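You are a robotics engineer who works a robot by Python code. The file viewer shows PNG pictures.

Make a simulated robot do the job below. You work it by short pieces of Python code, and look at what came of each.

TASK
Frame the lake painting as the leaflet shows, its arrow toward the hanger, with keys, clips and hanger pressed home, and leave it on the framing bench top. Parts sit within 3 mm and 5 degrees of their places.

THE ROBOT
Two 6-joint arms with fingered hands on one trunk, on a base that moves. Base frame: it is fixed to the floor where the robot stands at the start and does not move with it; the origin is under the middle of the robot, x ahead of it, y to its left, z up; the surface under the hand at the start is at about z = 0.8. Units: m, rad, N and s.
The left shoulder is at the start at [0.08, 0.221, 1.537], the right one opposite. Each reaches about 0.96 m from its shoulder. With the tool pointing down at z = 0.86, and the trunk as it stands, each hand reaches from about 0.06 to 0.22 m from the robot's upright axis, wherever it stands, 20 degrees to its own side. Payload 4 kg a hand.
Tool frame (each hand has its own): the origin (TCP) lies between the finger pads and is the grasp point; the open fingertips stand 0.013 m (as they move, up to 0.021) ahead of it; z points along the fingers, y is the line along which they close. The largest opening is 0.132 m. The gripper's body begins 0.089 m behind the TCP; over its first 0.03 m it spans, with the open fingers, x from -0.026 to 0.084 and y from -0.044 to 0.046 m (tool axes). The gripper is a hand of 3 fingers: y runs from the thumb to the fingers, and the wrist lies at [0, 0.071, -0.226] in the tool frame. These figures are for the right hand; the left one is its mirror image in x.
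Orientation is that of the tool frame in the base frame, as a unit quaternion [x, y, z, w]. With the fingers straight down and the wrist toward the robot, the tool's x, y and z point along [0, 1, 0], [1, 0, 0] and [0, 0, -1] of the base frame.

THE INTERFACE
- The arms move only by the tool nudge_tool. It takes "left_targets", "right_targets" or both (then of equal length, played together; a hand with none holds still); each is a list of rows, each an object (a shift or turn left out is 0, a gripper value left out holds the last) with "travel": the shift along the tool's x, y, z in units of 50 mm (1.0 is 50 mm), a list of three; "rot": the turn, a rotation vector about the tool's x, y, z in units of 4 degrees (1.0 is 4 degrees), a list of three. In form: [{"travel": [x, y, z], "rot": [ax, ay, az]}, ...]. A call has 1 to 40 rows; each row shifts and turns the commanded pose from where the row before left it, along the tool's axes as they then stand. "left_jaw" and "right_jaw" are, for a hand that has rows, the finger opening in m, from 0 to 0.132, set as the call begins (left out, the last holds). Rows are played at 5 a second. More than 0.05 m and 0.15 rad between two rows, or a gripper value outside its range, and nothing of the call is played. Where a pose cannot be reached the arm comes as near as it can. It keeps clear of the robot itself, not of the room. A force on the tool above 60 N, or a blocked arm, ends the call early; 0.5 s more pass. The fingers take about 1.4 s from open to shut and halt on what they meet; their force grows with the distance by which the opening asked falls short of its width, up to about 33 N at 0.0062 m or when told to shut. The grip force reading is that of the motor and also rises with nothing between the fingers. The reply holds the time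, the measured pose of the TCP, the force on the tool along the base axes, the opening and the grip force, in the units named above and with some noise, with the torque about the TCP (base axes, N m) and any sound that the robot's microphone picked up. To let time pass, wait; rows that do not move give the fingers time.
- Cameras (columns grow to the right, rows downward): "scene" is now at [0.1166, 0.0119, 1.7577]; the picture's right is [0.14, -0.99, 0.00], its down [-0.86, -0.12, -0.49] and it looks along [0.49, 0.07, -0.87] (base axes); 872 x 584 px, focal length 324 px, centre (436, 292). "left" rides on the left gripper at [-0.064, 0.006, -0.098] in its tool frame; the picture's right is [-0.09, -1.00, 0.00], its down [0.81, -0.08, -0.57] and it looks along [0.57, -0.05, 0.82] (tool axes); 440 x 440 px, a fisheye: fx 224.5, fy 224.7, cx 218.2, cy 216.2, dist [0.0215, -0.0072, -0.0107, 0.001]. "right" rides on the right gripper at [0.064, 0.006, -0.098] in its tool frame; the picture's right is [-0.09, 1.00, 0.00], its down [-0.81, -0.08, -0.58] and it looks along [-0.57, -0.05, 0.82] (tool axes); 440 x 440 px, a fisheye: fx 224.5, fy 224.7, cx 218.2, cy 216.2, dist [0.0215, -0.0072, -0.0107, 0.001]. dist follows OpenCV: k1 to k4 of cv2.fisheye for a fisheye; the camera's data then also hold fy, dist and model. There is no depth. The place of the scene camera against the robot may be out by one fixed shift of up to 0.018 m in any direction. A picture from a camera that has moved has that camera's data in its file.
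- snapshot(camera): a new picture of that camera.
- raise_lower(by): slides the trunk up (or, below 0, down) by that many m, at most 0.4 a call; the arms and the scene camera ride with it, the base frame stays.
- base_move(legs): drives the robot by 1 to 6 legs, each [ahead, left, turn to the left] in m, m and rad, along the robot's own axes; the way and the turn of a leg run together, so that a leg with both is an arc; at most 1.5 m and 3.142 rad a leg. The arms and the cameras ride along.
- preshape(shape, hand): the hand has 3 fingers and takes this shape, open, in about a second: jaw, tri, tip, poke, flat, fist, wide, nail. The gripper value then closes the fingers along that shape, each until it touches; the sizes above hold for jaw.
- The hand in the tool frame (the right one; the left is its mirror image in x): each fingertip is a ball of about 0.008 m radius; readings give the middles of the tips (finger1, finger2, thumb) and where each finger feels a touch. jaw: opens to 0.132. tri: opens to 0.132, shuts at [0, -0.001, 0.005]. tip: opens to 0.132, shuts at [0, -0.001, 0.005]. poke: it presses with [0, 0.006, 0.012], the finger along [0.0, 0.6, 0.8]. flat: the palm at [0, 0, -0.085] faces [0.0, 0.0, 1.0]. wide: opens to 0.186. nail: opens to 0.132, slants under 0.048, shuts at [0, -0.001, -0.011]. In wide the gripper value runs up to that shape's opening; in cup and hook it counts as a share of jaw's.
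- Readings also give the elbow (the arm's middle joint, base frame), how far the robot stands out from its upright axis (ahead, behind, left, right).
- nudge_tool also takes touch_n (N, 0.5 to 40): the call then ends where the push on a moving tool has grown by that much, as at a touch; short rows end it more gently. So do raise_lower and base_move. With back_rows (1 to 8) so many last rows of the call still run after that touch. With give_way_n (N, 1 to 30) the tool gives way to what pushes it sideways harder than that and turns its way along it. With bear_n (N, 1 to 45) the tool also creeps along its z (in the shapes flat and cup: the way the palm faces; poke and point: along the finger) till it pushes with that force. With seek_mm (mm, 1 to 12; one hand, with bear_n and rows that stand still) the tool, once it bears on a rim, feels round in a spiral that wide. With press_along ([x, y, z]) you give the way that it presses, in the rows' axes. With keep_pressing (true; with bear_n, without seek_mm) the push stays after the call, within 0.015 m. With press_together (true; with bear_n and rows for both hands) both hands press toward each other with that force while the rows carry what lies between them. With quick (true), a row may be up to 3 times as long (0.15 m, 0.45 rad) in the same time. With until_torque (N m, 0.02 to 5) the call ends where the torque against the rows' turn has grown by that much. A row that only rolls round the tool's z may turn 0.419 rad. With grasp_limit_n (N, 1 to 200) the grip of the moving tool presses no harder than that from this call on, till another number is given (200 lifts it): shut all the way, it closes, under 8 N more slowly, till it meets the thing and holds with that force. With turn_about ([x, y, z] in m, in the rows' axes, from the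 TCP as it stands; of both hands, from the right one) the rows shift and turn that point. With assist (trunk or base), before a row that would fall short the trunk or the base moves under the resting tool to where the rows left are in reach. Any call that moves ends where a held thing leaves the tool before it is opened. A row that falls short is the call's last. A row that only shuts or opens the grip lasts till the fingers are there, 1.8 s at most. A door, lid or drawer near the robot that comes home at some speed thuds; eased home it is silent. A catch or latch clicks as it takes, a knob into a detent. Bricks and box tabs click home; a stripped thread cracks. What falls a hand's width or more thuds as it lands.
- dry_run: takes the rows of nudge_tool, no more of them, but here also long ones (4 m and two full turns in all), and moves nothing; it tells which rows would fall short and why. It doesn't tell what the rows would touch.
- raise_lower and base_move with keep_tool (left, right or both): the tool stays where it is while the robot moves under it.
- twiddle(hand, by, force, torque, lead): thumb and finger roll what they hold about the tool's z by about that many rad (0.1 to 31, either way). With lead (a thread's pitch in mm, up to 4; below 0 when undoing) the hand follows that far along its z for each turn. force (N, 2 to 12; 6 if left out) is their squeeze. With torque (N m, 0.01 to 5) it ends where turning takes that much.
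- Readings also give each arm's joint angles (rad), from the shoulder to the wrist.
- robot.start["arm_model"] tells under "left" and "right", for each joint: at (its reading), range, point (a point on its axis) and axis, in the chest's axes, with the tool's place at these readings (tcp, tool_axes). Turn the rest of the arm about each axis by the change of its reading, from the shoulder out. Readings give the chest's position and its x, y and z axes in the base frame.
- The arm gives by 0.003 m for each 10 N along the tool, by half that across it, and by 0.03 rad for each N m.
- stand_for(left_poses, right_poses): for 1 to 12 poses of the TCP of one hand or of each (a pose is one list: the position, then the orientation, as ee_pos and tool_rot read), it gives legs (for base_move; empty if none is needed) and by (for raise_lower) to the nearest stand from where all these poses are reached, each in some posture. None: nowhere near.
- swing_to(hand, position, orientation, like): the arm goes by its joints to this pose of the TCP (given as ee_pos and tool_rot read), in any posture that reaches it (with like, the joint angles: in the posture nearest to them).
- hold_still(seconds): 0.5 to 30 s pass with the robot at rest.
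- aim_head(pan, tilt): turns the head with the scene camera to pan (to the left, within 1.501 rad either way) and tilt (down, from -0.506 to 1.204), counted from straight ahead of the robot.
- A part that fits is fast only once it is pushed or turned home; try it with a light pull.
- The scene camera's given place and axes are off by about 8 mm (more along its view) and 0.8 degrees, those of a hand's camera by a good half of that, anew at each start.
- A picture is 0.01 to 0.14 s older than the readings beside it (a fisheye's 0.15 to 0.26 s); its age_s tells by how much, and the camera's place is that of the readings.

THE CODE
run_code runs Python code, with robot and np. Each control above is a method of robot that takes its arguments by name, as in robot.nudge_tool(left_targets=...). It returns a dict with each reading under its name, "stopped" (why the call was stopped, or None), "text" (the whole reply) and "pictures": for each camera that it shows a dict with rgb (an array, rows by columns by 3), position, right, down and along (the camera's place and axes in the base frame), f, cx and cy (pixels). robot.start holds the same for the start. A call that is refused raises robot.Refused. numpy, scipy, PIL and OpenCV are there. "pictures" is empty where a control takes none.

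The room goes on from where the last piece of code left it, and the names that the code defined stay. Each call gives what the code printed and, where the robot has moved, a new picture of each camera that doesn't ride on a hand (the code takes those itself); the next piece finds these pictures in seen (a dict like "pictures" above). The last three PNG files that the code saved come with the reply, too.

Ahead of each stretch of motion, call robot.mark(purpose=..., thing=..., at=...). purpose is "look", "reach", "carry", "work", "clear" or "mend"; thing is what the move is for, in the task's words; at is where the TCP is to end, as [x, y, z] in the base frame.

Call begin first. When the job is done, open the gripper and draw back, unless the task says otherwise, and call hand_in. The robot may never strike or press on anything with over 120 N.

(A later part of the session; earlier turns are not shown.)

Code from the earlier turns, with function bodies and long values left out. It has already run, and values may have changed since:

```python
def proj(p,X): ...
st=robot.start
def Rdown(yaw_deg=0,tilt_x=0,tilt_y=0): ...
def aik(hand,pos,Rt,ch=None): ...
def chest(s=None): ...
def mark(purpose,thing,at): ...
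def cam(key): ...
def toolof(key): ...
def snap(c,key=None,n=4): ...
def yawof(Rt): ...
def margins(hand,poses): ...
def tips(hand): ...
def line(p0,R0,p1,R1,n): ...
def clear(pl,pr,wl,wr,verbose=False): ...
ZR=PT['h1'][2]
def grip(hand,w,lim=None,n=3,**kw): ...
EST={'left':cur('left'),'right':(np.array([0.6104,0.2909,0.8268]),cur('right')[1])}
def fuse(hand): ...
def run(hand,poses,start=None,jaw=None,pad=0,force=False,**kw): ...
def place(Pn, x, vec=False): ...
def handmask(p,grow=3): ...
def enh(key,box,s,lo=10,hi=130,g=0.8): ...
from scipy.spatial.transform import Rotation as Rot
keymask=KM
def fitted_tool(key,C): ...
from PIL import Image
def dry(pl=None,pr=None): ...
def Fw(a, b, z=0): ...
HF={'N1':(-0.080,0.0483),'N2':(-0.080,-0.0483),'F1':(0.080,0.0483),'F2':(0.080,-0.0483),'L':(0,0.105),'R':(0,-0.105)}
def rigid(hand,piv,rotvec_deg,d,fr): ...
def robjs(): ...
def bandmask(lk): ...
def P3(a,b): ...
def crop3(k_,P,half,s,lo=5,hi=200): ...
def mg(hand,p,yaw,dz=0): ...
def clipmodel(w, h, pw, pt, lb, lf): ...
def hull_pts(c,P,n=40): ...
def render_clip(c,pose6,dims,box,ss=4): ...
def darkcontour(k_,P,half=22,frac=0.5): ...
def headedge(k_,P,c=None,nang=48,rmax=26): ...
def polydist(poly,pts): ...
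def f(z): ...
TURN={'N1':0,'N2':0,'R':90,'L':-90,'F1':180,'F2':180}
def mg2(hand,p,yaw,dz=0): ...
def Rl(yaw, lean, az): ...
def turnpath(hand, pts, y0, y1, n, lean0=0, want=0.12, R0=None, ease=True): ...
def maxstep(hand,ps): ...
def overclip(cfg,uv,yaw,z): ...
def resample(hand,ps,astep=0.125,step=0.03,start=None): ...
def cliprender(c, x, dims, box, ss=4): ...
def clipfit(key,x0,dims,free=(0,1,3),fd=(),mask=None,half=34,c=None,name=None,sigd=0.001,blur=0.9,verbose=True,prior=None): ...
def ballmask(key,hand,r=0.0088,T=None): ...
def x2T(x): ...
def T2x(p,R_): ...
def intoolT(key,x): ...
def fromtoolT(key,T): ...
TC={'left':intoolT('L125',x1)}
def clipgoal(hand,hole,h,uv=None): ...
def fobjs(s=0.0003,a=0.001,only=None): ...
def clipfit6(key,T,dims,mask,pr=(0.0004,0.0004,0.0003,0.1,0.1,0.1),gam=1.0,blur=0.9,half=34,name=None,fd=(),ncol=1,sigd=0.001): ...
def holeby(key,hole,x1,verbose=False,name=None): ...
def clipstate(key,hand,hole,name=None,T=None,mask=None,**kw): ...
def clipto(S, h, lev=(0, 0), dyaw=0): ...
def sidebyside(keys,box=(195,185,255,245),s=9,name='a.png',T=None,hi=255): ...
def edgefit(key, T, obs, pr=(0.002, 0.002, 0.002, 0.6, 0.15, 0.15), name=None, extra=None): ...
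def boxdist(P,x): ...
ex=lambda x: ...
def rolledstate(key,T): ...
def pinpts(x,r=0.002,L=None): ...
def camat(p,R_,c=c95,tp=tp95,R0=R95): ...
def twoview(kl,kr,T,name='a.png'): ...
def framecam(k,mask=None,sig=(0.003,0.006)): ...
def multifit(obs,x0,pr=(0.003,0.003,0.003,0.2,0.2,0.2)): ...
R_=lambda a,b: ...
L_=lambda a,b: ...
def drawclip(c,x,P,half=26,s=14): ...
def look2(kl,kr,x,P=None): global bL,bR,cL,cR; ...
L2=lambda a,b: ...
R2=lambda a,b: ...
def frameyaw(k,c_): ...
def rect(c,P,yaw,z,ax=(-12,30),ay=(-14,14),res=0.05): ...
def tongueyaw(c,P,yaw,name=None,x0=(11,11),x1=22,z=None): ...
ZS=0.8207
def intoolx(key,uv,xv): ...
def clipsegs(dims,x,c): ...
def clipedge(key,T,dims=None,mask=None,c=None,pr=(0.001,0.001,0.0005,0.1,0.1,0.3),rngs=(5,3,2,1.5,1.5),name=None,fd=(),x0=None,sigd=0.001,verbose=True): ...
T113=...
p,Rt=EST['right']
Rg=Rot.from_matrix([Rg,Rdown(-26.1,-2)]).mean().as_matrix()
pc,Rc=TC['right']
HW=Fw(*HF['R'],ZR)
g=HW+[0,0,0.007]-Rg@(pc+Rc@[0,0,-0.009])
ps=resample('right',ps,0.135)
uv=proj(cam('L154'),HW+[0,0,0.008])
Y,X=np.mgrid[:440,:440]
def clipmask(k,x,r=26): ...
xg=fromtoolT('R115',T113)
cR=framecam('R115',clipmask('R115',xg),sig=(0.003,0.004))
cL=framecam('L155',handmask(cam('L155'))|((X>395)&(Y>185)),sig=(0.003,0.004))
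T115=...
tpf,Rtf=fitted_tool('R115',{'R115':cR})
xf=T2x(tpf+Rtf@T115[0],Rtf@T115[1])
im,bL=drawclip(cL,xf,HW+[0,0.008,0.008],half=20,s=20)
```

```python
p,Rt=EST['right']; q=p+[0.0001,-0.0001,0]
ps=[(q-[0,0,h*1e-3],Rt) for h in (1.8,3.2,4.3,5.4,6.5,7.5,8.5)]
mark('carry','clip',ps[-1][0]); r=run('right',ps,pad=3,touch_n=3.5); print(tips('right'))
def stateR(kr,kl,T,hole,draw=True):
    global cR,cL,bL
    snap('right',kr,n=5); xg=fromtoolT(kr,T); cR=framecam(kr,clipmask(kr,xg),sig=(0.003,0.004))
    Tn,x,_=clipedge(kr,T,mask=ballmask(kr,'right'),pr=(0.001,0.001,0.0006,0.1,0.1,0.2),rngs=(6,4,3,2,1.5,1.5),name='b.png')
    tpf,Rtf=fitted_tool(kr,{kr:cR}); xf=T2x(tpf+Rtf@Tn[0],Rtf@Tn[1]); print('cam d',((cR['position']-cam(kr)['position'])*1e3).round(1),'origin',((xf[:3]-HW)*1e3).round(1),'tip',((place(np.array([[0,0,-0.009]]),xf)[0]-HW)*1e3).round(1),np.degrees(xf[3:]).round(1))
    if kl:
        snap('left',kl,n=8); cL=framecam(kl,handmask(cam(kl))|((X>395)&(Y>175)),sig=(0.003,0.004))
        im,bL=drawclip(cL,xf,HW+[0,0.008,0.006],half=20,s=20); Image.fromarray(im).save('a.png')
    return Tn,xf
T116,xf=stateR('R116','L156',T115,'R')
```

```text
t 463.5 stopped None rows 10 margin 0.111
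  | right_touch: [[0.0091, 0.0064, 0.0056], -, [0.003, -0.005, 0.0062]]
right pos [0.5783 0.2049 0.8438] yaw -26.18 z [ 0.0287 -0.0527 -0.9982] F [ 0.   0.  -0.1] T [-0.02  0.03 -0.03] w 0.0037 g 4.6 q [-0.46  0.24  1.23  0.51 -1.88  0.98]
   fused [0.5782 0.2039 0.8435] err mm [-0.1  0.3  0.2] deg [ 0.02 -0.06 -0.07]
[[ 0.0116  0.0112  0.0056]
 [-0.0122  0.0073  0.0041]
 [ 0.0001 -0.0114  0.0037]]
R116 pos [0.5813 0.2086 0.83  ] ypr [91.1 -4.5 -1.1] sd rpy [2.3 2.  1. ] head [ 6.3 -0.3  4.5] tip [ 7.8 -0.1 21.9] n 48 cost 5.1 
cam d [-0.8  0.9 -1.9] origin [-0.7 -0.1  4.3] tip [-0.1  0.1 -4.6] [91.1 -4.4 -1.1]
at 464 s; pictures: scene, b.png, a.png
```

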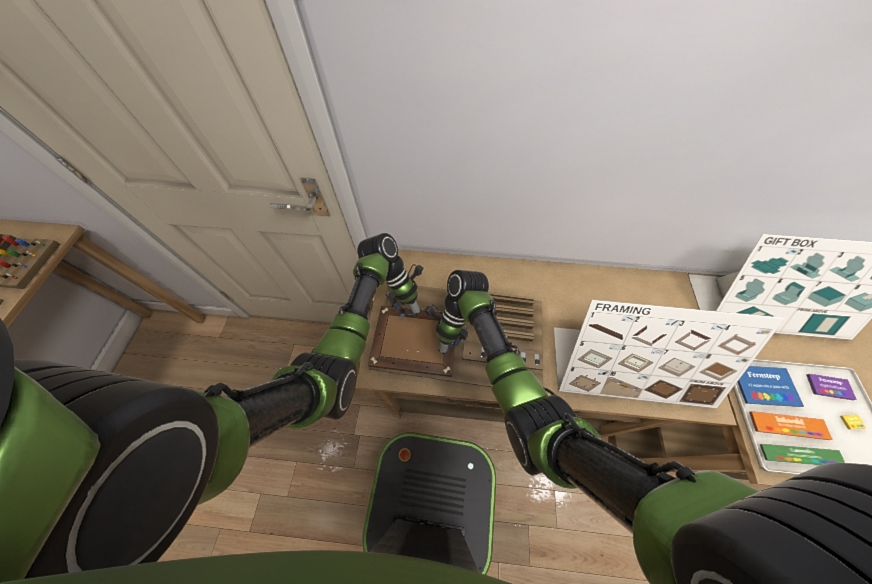

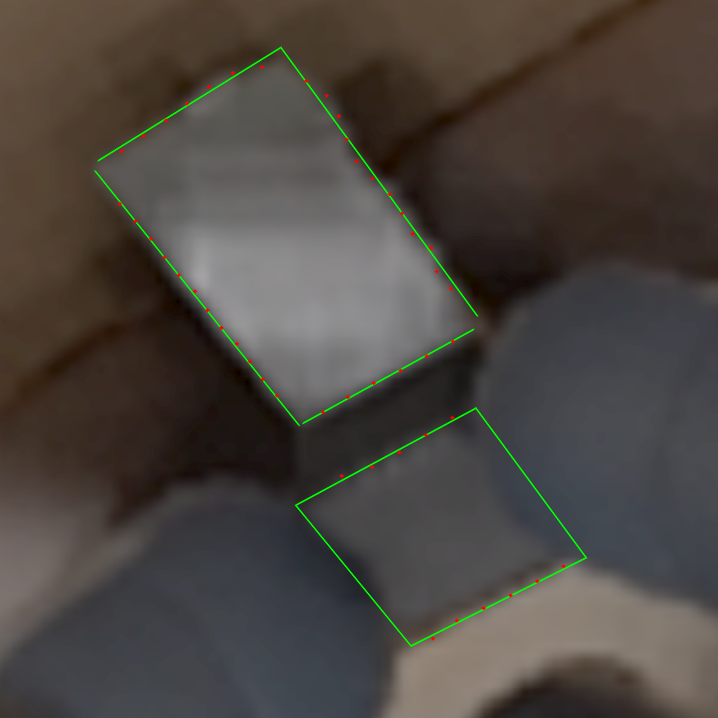

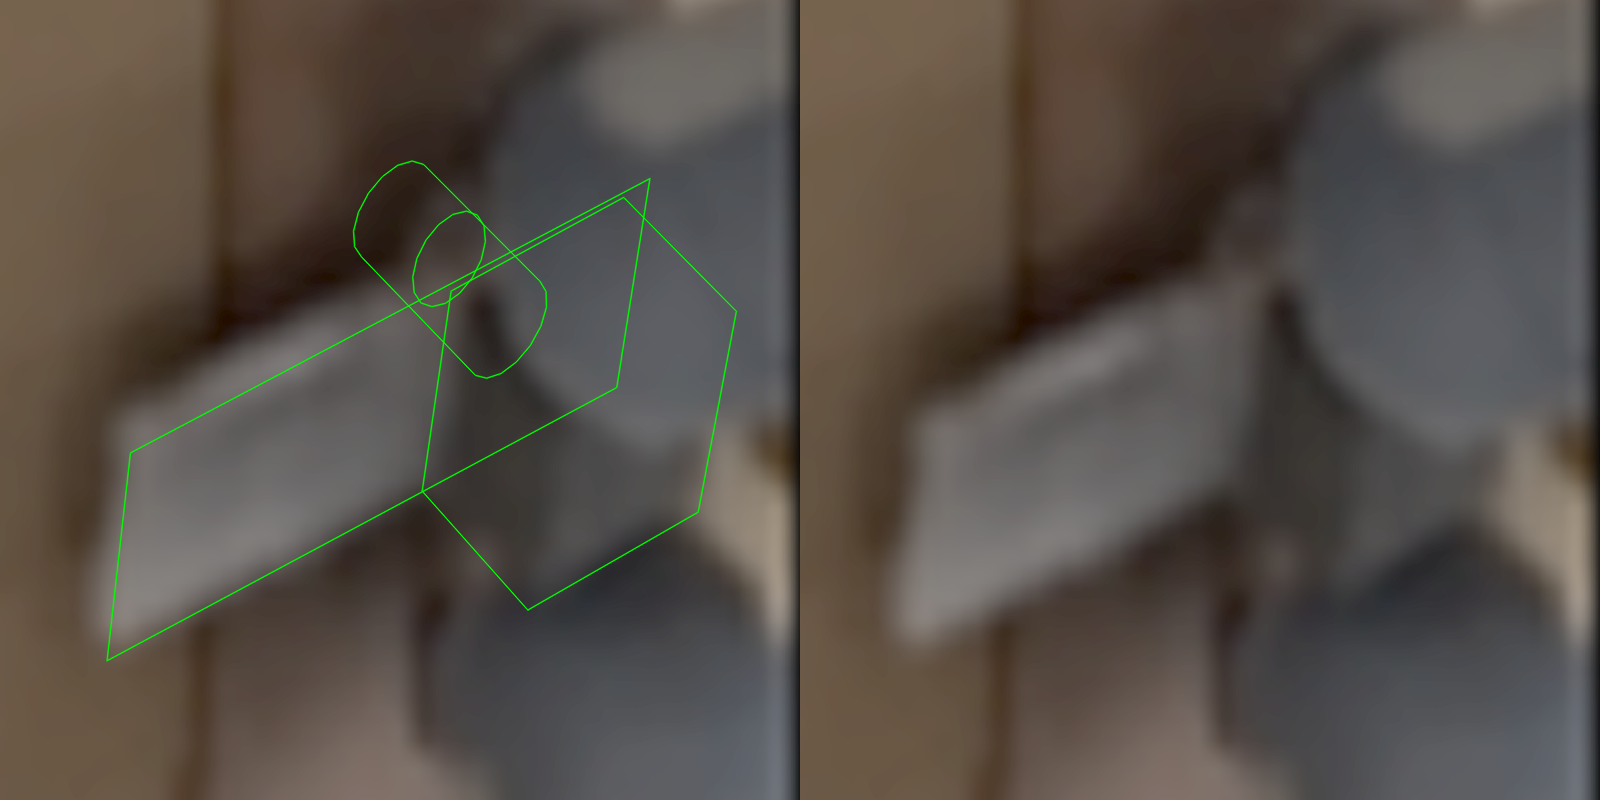

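```python
p,Rt=EST['right']
ps=[(p-[0,0,h*1e-3],Rt) for h in (1.0,2.0,2.6)]
mark('work','clip',ps[-1][0]); r=run('right',ps,pad=5,grasp_limit_n=10); print(tips('right'))
T117,xf=stateR('R117','L157',T116,'R')
a=tongueyaw(cR,HW,91.15,x0=(8,8),z=xf[2]); Image.fromarray(a).save('c.png')
```

```text
t 465.2 stopped None rows 8 margin 0.134
  | right_touch: [[0.0095, 0.0066, 0.0062], -, [0.0028, -0.005, 0.0048]]
right pos [0.5791 0.2049 0.842 ] yaw -26.18 z [ 0.0287 -0.0527 -0.9982] F [ 0.5 -0.3 -0.3] T [ 0.02  0.02 -0.01] w 0.0033 g 10.0 q [-0.46  0.24  1.22  0.5  -1.87  0.97]
   fused [0.5786 0.2041 0.8417] err mm [0.4 0.5 1.1] deg [-0.04 -0.04 -0.02]
[[ 0.0119  0.0118  0.0062]
 [-0.0115  0.003   0.0026]
 [-0.0001 -0.0092  0.0027]]
R117 pos [0.5818 0.2084 0.8283] ypr [91.9 -1.7 -2.6] sd rpy [2.4 1.9 1. ] head [5.9 0.7 4.4] tip [ 7.4 -0.1 21.8] n 47 cost 7.3 
cam d [-0.9  0.2 -2.2] origin [-0.4 -0.8  2.3] tip [-0.2 -0.4 -6.7] [92.  -1.5 -2.7]
edge angles 0.8 2.3 | width 12.0 | mid at 20 mm 0.82 -> 2.4 deg
at 465 s; pictures: scene, b.png, a.png, c.png
```

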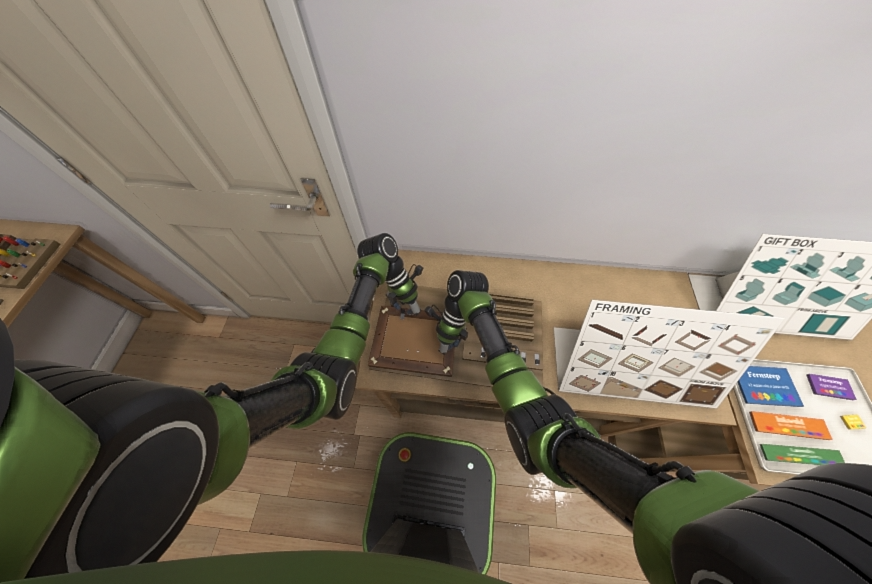

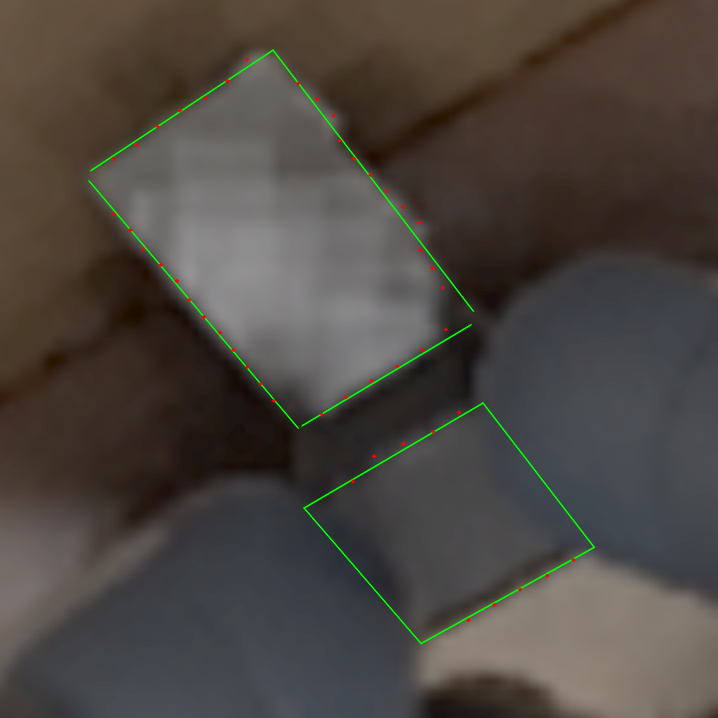

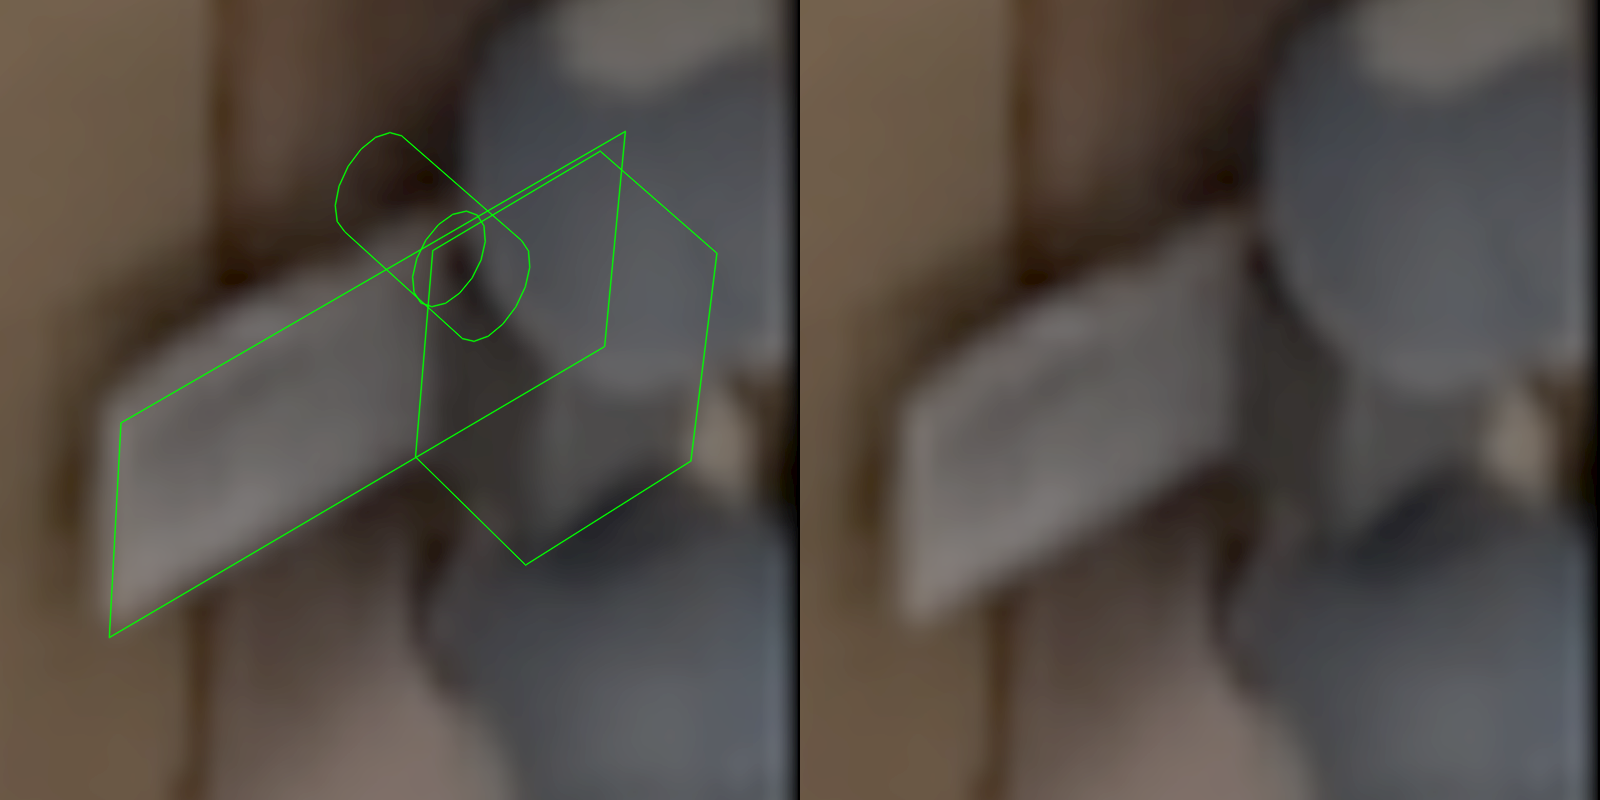

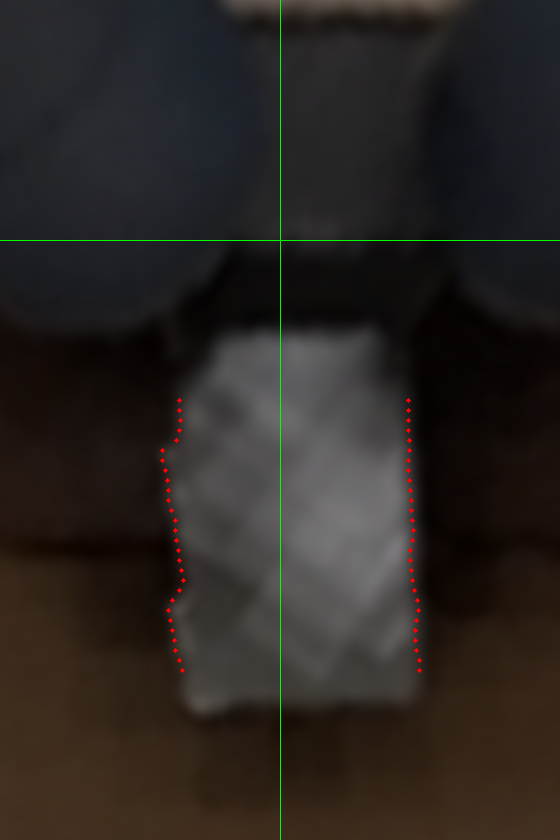

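```python
p,Rt=EST['right']; piv=p+Rt@T117[0]
ps=rigid('right',piv,(0,0,-2.6),np.array([0,0.0003,0]),(1,))
mark('work','clip',ps[-1][0]-[0,0,0.003]); run('right',ps,pad=1)
r=run('right',[EST['right']]*9,bear_n=20); print(tips('right'))
T118,xf=stateR('R118','L158',T117,'R')
a=tongueyaw(cR,HW,91.15,x0=(8,8)); Image.fromarray(a).save('c.png')
```

```text
t 466.0 stopped None rows 2 margin 0.157
  | right_touch: [[0.0085, 0.0069, 0.0053], -, [0.0031, -0.0038, 0.0048]]
right pos [0.5765 0.2051 0.839 ] yaw -28.41 z [ 0.0259 -0.0541 -0.9982] F [ 0.3 -0.3  0.5] T [-0.01 -0.03  0.  ] w 0.0033 g 9.9 q [-0.46  0.24  1.22  0.52 -1.86  1.01]
   fused [0.5774 0.2048 0.84  ] err mm [-0.6  0.7 -0.7] deg [-0.04  0.13  0.37]
t 468.0 stopped None rows 9 margin 0.153
  | right_touch: [[0.0128, 0.0079, 0.0087], -, [0.0039, -0.0066, 0.0072]]
  | heard: snap
right pos [0.5785 0.2048 0.838 ] yaw -28.41 z [ 0.0303 -0.0496 -0.9983] F [-4.2 -1.9 20.2] T [ 0.1  -0.12 -0.04] w 0.0064 g 10.3 q [-0.45  0.24  1.2   0.52 -1.84  1.  ]
   fused [0.5782 0.2046 0.8368] err mm [ 0.2  0.6 -3.9] deg [ 0.32 -0.34 -0.02]
[[ 0.0128  0.0106  0.0044]
 [-0.0115  0.003   0.0026]
 [-0.0004 -0.009   0.0017]]
R118 pos [0.5808 0.2091 0.8225] ypr [89.6  1.3 -2.2] sd rpy [2.8 1.9 1. ] head [5.3 0.3 4.5] tip [ 6.1 -1.2 21.9] n 45 cost 4.9 
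cam d [-0.3 -0.6 -0.3] origin [-0.8 -1.  -1.6] tip [ -1.1  -0.7 -10.6] [89.7  1.4 -2.2]
edge angles -4.3 -0.8 | width 12.1 | mid at 20 mm -0.19 -> -0.5 deg
at 468 s; pictures: scene, b.png, a.png, c.png
```

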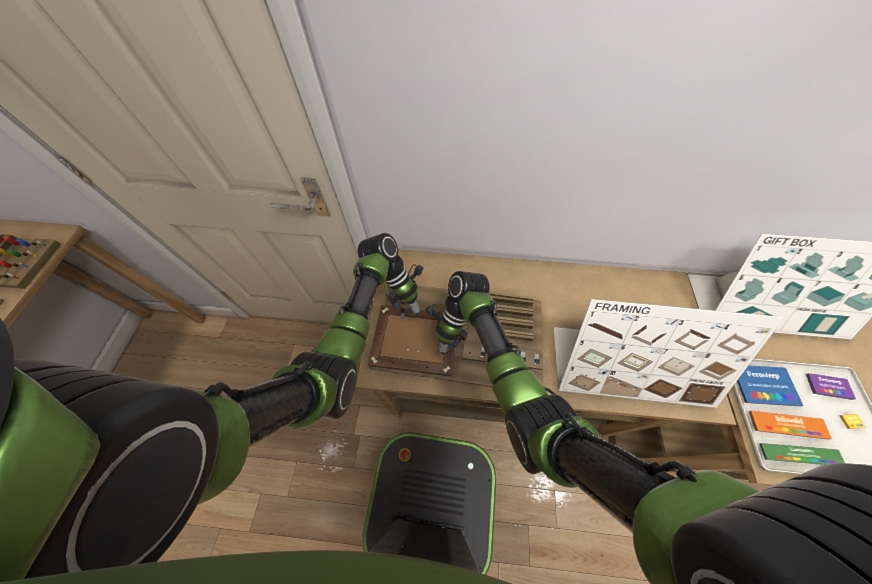

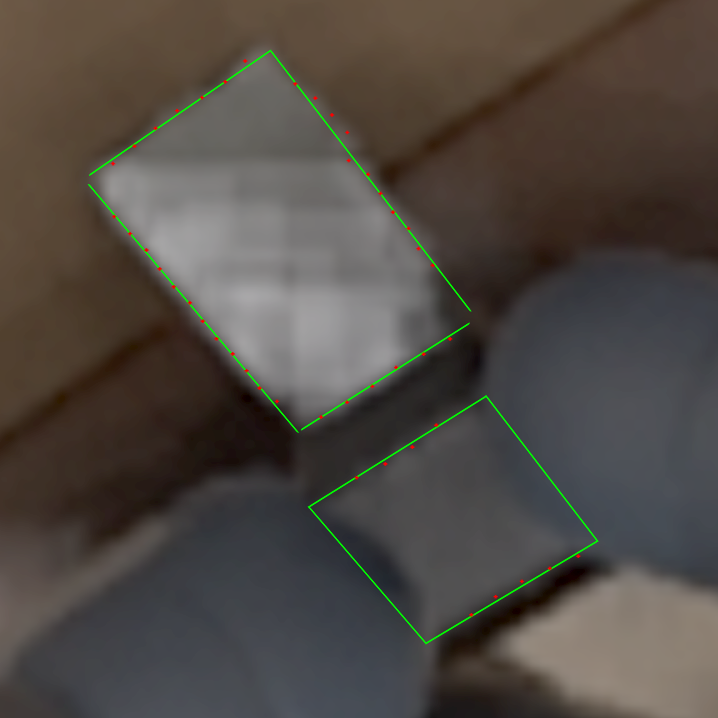

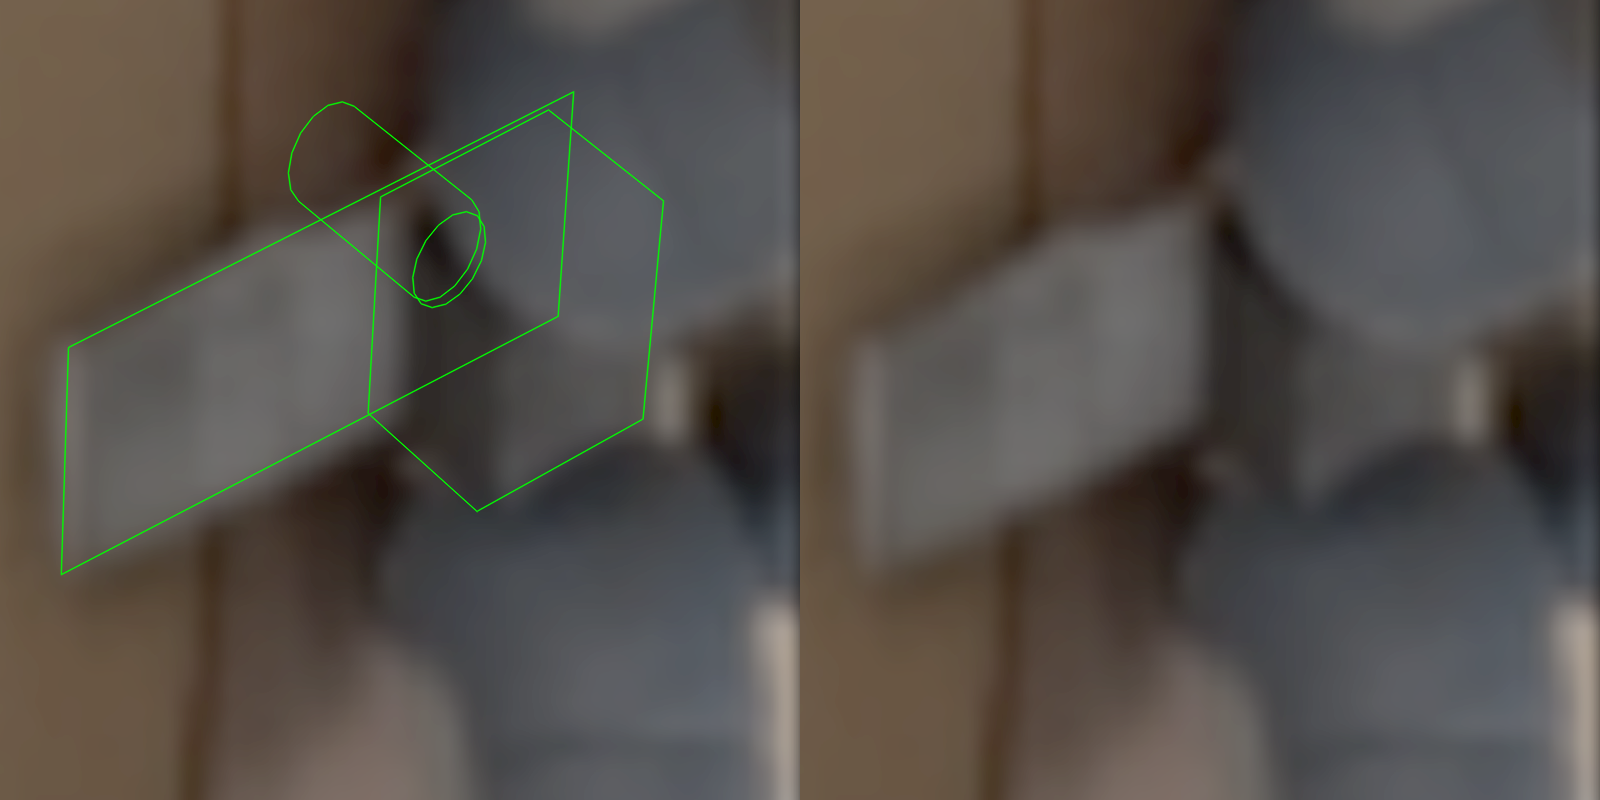

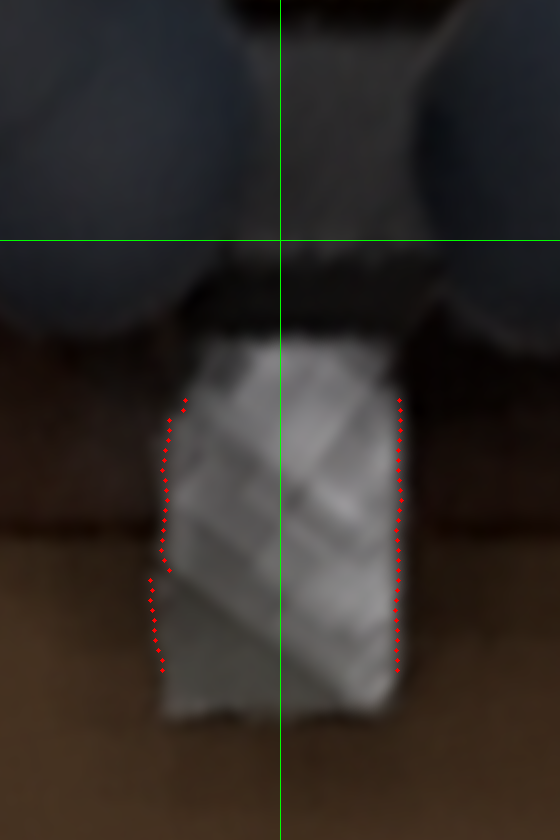

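```python
TC['right']=T116
for h in('N1','N2'):
    g,Rg=clipgoal('right',h,0.0); print(h,g,yawof(Rg),margins('right',[(g,Rg)])[0]); clear([EST['left']],[(g,Rg)],0.02,0.005)
def mgn(hand,p,R_,dz=0):
    c,C=chest(); o=[m for m,q in aik(hand,p,R_,(c+[0,0,dz],C)) if q[5]<0]; return round(o[0],2) if o else None
for dz in(0,0.03,0.05,0.07):
    o={}
    for cfg,y in(('left_near',116.3),('left_far',-116.3)):
        for i in(1,2): o[cfg[5:]+str(i+1)]=mgn('left',*overclip(cfg,(0.5612,0.1505-0.0381*i),y,0.835),dz)
        for h in('F2','L','N1'): o[cfg[5:]+h]=[mgn('left',*overclip(cfg,Fw(*HF[h])[:2],y+1.15+TURN[h],z),dz) for z in(0.837,0.854)]
    print(dz,o)
    print('   right hanger',[[mgn('right',np.array(P),Rdown(y,-2),dz) for P in((0.5,-0.027,0.835),(0.543,0.313,0.838))] for y in(-90,0,90,180,-116)])
```

```text
N1 [0.4926 0.3631 0.8373] -115.94471932989262 0.228
clear: arms 0.013 sheetsL 0.158 sheetsR 0.163 leaflet 0.306 lowL 0.844 lowR 0.823
N2 [0.4945 0.2671 0.8373] -115.94471932989262 0.449
clear: arms 0.081 sheetsL 0.158 sheetsR 0.083 leaflet 0.248 lowL 0.844 lowR 0.823
0 {'near2': np.float64(0.42), 'near3': np.float64(0.34), 'nearF2': [np.float64(0.16), np.float64(0.1)], 'nearL': [np.float64(-0.08), np.float64(-0.13)], 'nearN1': [np.float64(0.76), np.float64(0.7)], 'far2': np.float64(0.33), 'far3': np.float64(0.24), 'farF2': [np.float64(0.32), np.float64(0.38)], 'farL': [np.float64(0.54), np.float64(0.51)], 'farN1': [np.float64(0.5), np.float64(0.47)]}
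   right hanger [[np.float64(0.35), np.float64(0.55)], [np.float64(-0.15), np.float64(0.14)], [np.float64(0.38), np.float64(0.14)], [np.float64(-0.09), np.float64(0.55)], [np.float64(0.64), np.float64(0.36)]]
0.03 {'near2': np.float64(0.46), 'near3': np.float64(0.38), 'nearF2': [np.float64(0.09), np.float64(0.15)], 'nearL': [np.float64(0.02), np.float64(-0.04)], 'nearN1': [np.float64(0.84), np.float64(0.81)], 'far2': np.float64(0.24), 'far3': np.float64(0.14), 'farF2': [np.float64(0.22), np.float64(0.28)], 'farL': [np.float64(0.58), np.float64(0.55)], 'farN1': [np.float64(0.57), np.float64(0.53)]}
   right hanger [[np.float64(0.42), np.float64(0.44)], [np.float64(-0.06), np.float64(0.13)], [np.float64(0.45), np.float64(0.13)], [np.float64(-0.09), np.float64(0.44)], [np.float64(0.71), np.float64(0.4)]]
0.05 {'near2': np.float64(0.42), 'near3': np.float64(0.34), 'nearF2': [np.float64(0.03), np.float64(0.08)], 'nearL': [np.float64(0.08), np.float64(0.03)], 'nearN1': [np.float64(0.85), np.float64(0.84)], 'far2': np.float64(0.17), 'far3': np.float64(0.07), 'farF2': [np.float64(0.15), np.float64(0.21)], 'farL': [np.float64(0.61), np.float64(0.59)], 'farN1': [np.float64(0.62), np.float64(0.58)]}
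   right hanger [[np.float64(0.47), np.float64(0.37)], [np.float64(-0.0), np.float64(0.06)], [np.float64(0.5), np.float64(0.06)], [np.float64(-0.08), np.float64(0.37)], [np.float64(0.75), np.float64(0.42)]]
0.07 {'near2': np.float64(0.35), 'near3': np.float64(0.27), 'nearF2': [None, np.float64(0.02)], 'nearL': [np.float64(0.15), np.float64(0.09)], 'nearN1': [np.float64(0.77), np.float64(0.85)], 'far2': np.float64(0.1), 'far3': None, 'farF2': [np.float64(0.08), np.float64(0.14)], 'farL': [np.float64(0.63), np.float64(0.62)], 'farN1': [np.float64(0.66), np.float64(0.63)]}
   right hanger [[np.float64(0.52), np.float64(0.29)], [np.float64(0.06), None], [np.float64(0.55), None], [np.float64(-0.08), np.float64(0.29)], [np.float64(0.72), np.float64(0.35)]]
at 468 s; pictures: none, as the robot has not moved
```

```python
def unload(hand,F=20,up=0.0025):
    p,Rt=EST[hand]; cmd=p+Rt@[0,0,0.00047*F]; EST[hand]=(cmd,Rt); q=p+[0,0,up]
    r=run(hand,line(cmd,Rt,q,Rt,2)); EST[hand]=(q,Rt)
mark('clear','clip',EST['right'][0]+[0,0,0.02]); unload('right')
p,Rt=EST['right']
g,Rg=overclip('right_near',(0.5617,-0.0038),-116.3,ZS+0.0147+0.012)
up=[(p+[0,0,0.004],Rt),(p+[0,-0.001,0.012],Rt)]
ps=turnpath('right',[up[-1][0],p+[-0.002,-0.012,0.026],(0.565,0.10,0.872),g+[0,0.008,0.012],g],yawof(Rt),-116.3,14)
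ps=resample('right',ps,0.135,start=up[-1]); print(len(ps),margins('right',up+ps),maxstep('right',up+ps)); clear([EST['left']]*len(ps),ps,0.02,0.017)
run('right',up,jaw=0.017); mark('reach','clip',g); run('right',ps,pad=3); print(tips('right'))
snap('right','R119'); tp,Rt=toolof('R119')
T_,x,d=clipedge('R119',None,x0=np.array([0.5617,-0.0038,ZS,0,0,0]),mask=ballmask('R119','right'),pr=(0.002,0.002,1e-5,1e-4,1e-4,0.2),rngs=(6,4,3,2,1.5,1.5),name='a.png')
snap('left','L159',n=8); cL=framecam('L159'); a=tongueyaw(cL,HW,91.15,x0=(9,9)); Image.fromarray(a).save('b.png')
```

```text
t 469.0 stopped None rows 2 margin 0.167
  | right_touch: [[0.0091, 0.0065, 0.0071], -, [0.0017, -0.003, 0.0071]]
right pos [0.5789 0.2033 0.8414] yaw -28.41 z [ 0.0267 -0.0514 -0.9983] F [ 0.7  0.6 -0.6] T [-0.02  0.02  0.  ] w 0.0021 g 9.8 q [-0.45  0.24  1.23  0.52 -1.86  1.01]
   fused [0.5785 0.2031 0.8411] err mm [ 0.3 -1.6  1.8] deg [-0.25  0.28  0.05]
lean [0. 0. 0. 0. 0. 0. 0. 0. 0. 0. 0. 0. 0. 0. 0.]
12 (0.129, 0.11) (0.128, np.float64(0.02))
clear: arms 0.046 sheetsL 0.158 sheetsR -0.010 leaflet 0.039 lowL 0.844 lowR 0.834
t 470.0 stopped None rows 2 margin 0.129
right pos [0.5784 0.2033 0.8547] yaw -28.41 z [ 0.0267 -0.0514 -0.9983] F [-0.2 -0.1  1.2] T [-0.01 -0.03  0.02] w 0.0161 g 0.0 q [-0.45  0.23  1.27  0.52 -1.9   1.03]
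   fused [0.5775 0.2028 0.854 ] err mm [-0.8 -0.9  2.7] deg [-0.17  0.28  0.02]
t 473.1 stopped None rows 15 margin 0.134
right pos [ 0.5575 -0.0019  0.8527] yaw -116.77 z [-0.018  -0.0322 -0.9993] F [ 0.5  0.5 -0.2] T [-0.   -0.02  0.03] w 0.0169 g 0.0 q [ 0.12 -0.18  1.73  0.64 -1.35  1.83]
   fused [ 0.5568 -0.0028  0.8519] err mm [ 0.5 -1.6  4.5] deg [-0.1   0.15 -0.38]
[[ 0.012   0.0161  0.0043]
 [-0.0118  0.0156  0.0048]
 [-0.0001 -0.0182  0.0045]]
R119 pos [ 0.5618 -0.0039  0.8207] ypr [-0.4 -0.  -0. ] sd rpy [0.  0.  0.6] head [ 5.1 -3.3 21.8] tip [ 5.2 -3.9 39.3] n 61 cost 6.5 
edge angles 0.6 -1.8 | width 11.5 | mid at 20 mm -0.17 -> -0.5 deg
at 473 s; pictures: scene, a.png, b.png
```

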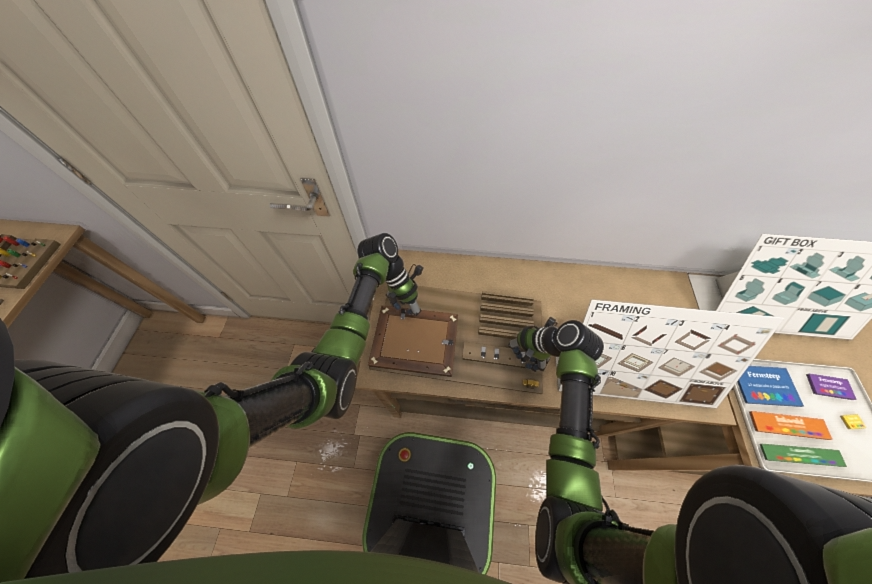

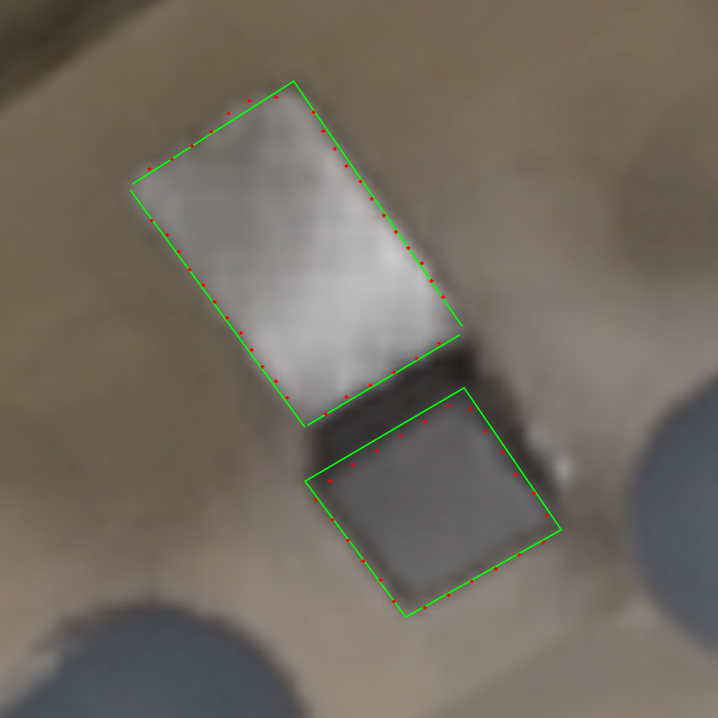

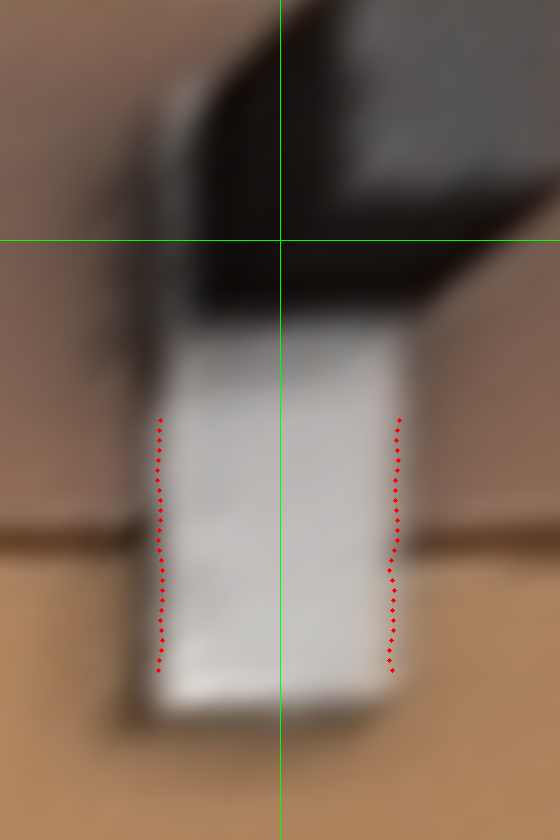

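```python
PCH={'right_near':np.array([0.0061,0.0002,0.005]),'left_far':np.array([0.0062,-0.0002,0.005]),'left_near':np.array([-0.0061,0.0002,0.005])}
YAW={'right_near':-116.3,'left_far':-116.3,'left_near':116.3}
def downto(hand,cfg,key,x,gap):
    tp,Rt=toolof(key); p,Re=EST[hand]; R_=Rdown(YAW[cfg]+np.degrees(x[3]),-2); g=x[:3]+[0,0,0.0085]-R_@PCH[cfg]; g[2]=ZS+0.0142+gap
    return p+(g-tp),R_@Rt.T@Re
g,Rg=downto('right','right_near','R119',x,0.0015); p=EST['right'][0]
ps=[(g*[1,1,0]+[0,0,(p[2]*2+g[2])/3],Rg),(g+[0,0,0.005],Rg),(g,Rg)]
mark('reach','clip',g); run('right',ps,pad=3)
snap('right','R120'); T_,x,d=clipedge('R120',None,x0=x,mask=ballmask('R120','right'),pr=(0.002,0.002,1e-5,1e-4,1e-4,0.2),rngs=(6,4,3,2,1.5,1.5),name='a.png')
```

```text
t 474.4 stopped None rows 6 margin 0.682
right pos [0.5562 0.0011 0.836 ] yaw -116.41 z [-0.011  -0.0301 -0.9995] F [ 0.2 -0.2 -0.6] T [0.   0.01 0.04] w 0.0169 g 0.0 q [ 0.11 -0.18  1.68  0.64 -1.3   1.8 ]
   fused [0.5563 0.0002 0.8353] err mm [-0.9  0.1 -1.8] deg [-0.11 -0.24  0.36]
R120 pos [ 0.5619 -0.0043  0.8207] ypr [ 0.1 -0.  -0. ] sd rpy [0.  0.  0.6] head [6.5 0.6 5.5] tip [ 6.4 -0.1 23. ] n 61 cost 6.5
at 474 s; pictures: scene, a.png
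```

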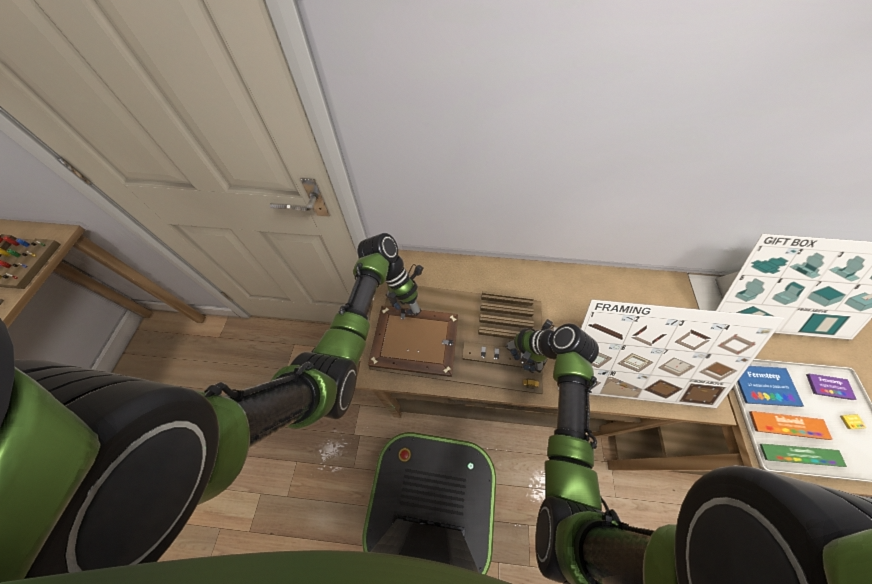

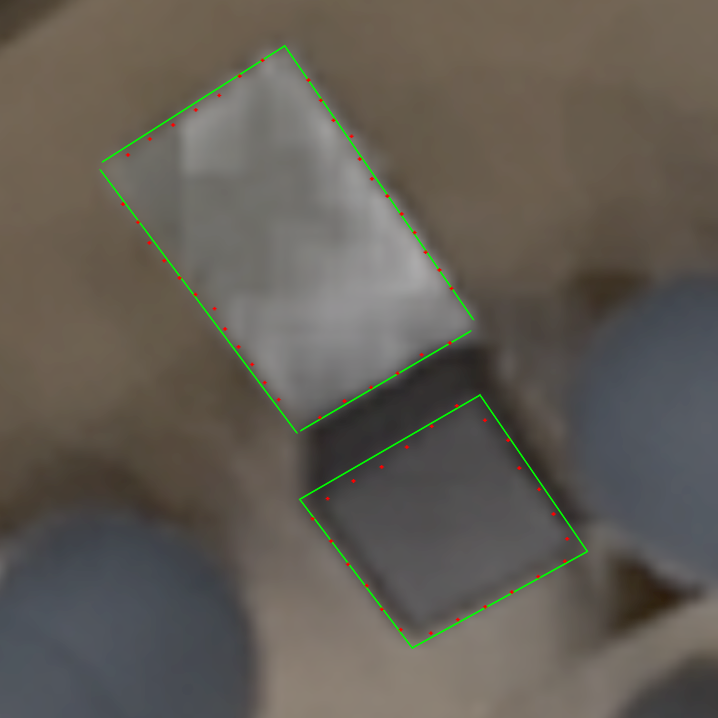

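```python
mark('reach','clip',EST['right'][0]-[0,0,0.001]); run('right',[EST['right']]*3,bear_n=1.5)
grip('right',0.0,lim=4.5,n=3,bear_n=1)
snap('right','R121'); T121,x,_=clipedge('R121',intoolT('R120',x),mask=ballmask('R121','right'),pr=(0.001,0.001,0.0008,0.1,0.1,0.2),rngs=(6,4,3,2,1.5,1.5))
EST['right']=fuse('right'); p,Rt=EST['right']
assert st['right_touch'][0] and st['right_touch'][2]
mark('carry','clip',p+[0,0,0.02]); run('right',[(p+[0,0,h],Rt) for h in (0.003,0.008,0.014,0.02)],pad=3); print(tips('right'))
snap('right','R122'); T122,x,_=clipedge('R122',T121,mask=ballmask('R122','right'),pr=(0.001,0.001,0.0006,0.1,0.1,0.2),rngs=(6,4,3,2,1.5,1.5),name='a.png')
```

```text
t 475.5 stopped None rows 3 margin 0.706
  | right_touch: [-, -, [-0.0017, -0.0193, 0.0152]]
right pos [0.5563 0.0018 0.835 ] yaw -116.41 z [-0.011  -0.0301 -0.9995] F [-1.  -0.1  0.8] T [ 0.01 -0.    0.05] w 0.017 g 0.2 q [ 0.11 -0.18  1.68  0.64 -1.3   1.8 ]
   fused [0.5561 0.0016 0.8348] err mm [-1.   1.5 -2.2] deg [ 0.04 -0.03 -0.06]
t 477.0 stopped None
  | right_touch: [[0.0085, 0.0069, 0.0076], -, [0.0034, -0.0049, 0.0037]]
right pos [0.5568 0.0008 0.8356] yaw -116.41 z [-0.011  -0.0301 -0.9995] F [ 0.4 -0.4  0.2] T [-0.03  0.    0.01] w 0.0045 g 3.8 q [ 0.11 -0.18  1.68  0.64 -1.3   1.8 ]
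   tips [[0.0124, 0.0117, 0.0055], [-0.0115, 0.005, 0.0034], [-0.0001, -0.0107, 0.005]]
R121 pos [ 0.5611 -0.0027  0.819 ] ypr [4.1 0.1 1.5] sd rpy [3.4 3.2 1.2] head [ 5.8 -0.2  5.7] tip [ 5.3 -0.6 23.1] n 40 cost 4.1 
t 478.5 stopped None rows 7 margin 0.666
  | right_touch: [[0.0082, 0.0058, 0.0059], -, [0.0043, -0.0052, 0.0037]]
right pos [0.5559 0.0025 0.8548] yaw -116.41 z [-0.011  -0.0301 -0.9995] F [ 0.3  0.9 -0.6] T [-0.   -0.01  0.03] w 0.0041 g 4.6 q [ 0.11 -0.18  1.74  0.64 -1.34  1.84]
   fused [0.5564 0.0017 0.8543] err mm [-0.   1.3 -0. ] deg [-0.    0.   -0.03]
[[ 0.0116  0.0108  0.0055]
 [-0.0115  0.005   0.0034]
 [-0.0001 -0.0107  0.005 ]]
R122 pos [ 0.5624 -0.0019  0.8405] ypr [ 3.9  3.  -1.5] sd rpy [3.5 3.  1.1] head [6.3 0.3 4.9] tip [ 6.1 -1.3 22.3] n 42 cost 9.0
at 479 s; pictures: scene, a.png
```

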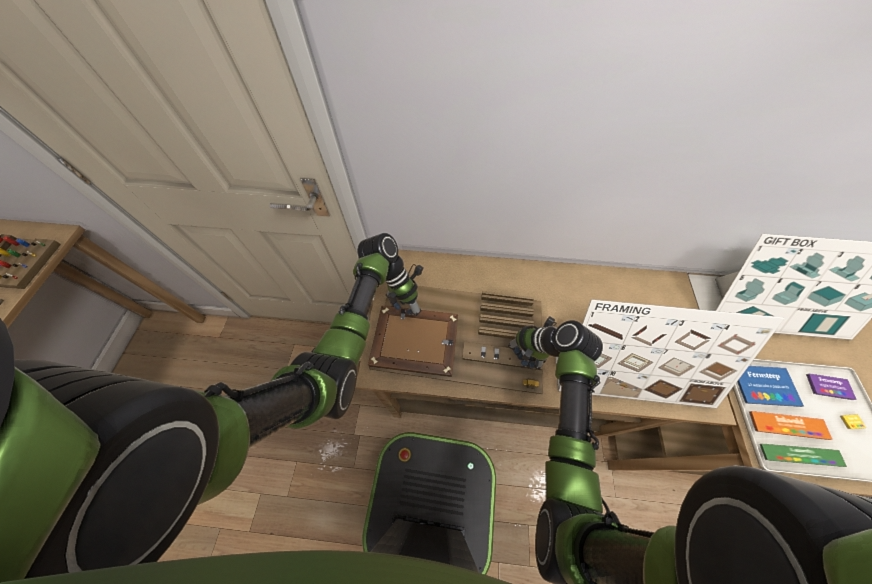

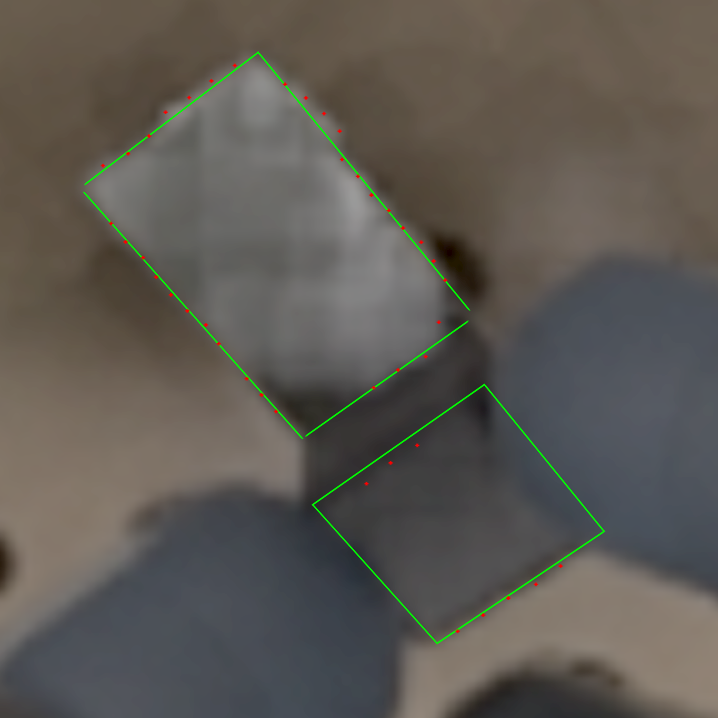

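```python
_clipsegs0=clipsegs
def clipsegs(dims,x,c):
    S=_clipsegs0(dims,x,c); hd,pl=clipmodel(*dims); p,R_=x2T(x); cp=R_.T@(c['position']-p); ht,hb=hd[4:].copy(),hd[:4].copy(); ht[:,:2]*=0.95; hb[:,:2]*=0.95
    if cp[0]>dims[0]/2: S+=[('hv',hb[0],ht[0]),('hv',hb[1],ht[1])]
    return S
IMS=[]
for k,Tk,Tt in(('R120',intoolT('R120',np.array([0.5619,-0.0043,ZS,0,0,0])),np.array([[0.012,0.0161,0.0043],[-0.0118,0.0156,0.0048],[-0.0001,-0.0182,0.0045]])),('R115',T115,None),('R122',T122,None)):
    Tn,x,_=clipedge(k,Tk,mask=ballmask(k,'right',T=Tt,r=0.0084),pr=(0.001,0.001,0.0006,0.1,0.1,0.2),rngs=(3,2,1.5,1.5),name='')
Image.fromarray(np.hstack(IMS)).save('a.png'); T122=Tn
```

```text
R120 pos [ 0.562  -0.0044  0.8203] ypr [ 0.3 -3.2 -2.2] sd rpy [1.7 2.2 0.8] head [6.1 0.3 6. ] tip [ 7.1  0.3 23.4] n 69 cost 6.4 
R115 pos [0.5805 0.2083 0.8382] ypr [89.1 -2.4 -3.3] sd rpy [2.4 1.8 0.9] head [ 6.  -0.2  4.4] tip [ 7.9 -0.8 21.8] n 51 cost 6.7 
R122 pos [ 0.5627 -0.002   0.8411] ypr [ 3.5  4.  -2.3] sd rpy [3.4 2.9 1. ] head [6.5 0.5 4.4] tip [ 6.4 -1.5 21.8] n 47 cost 10.6
at 479 s; pictures: none, as the robot has not moved
```

View a.png

```text
The path a.png is not an absolute path, it should start with `/`. Maybe you meant /a.png?
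```

```python
import os; print(os.getcwd())
Image.fromarray(np.hstack(IMS)).save('d.png')
```

```text
/workdir/runs/start0
at 479 s; pictures: none, as the robot has not moved
```

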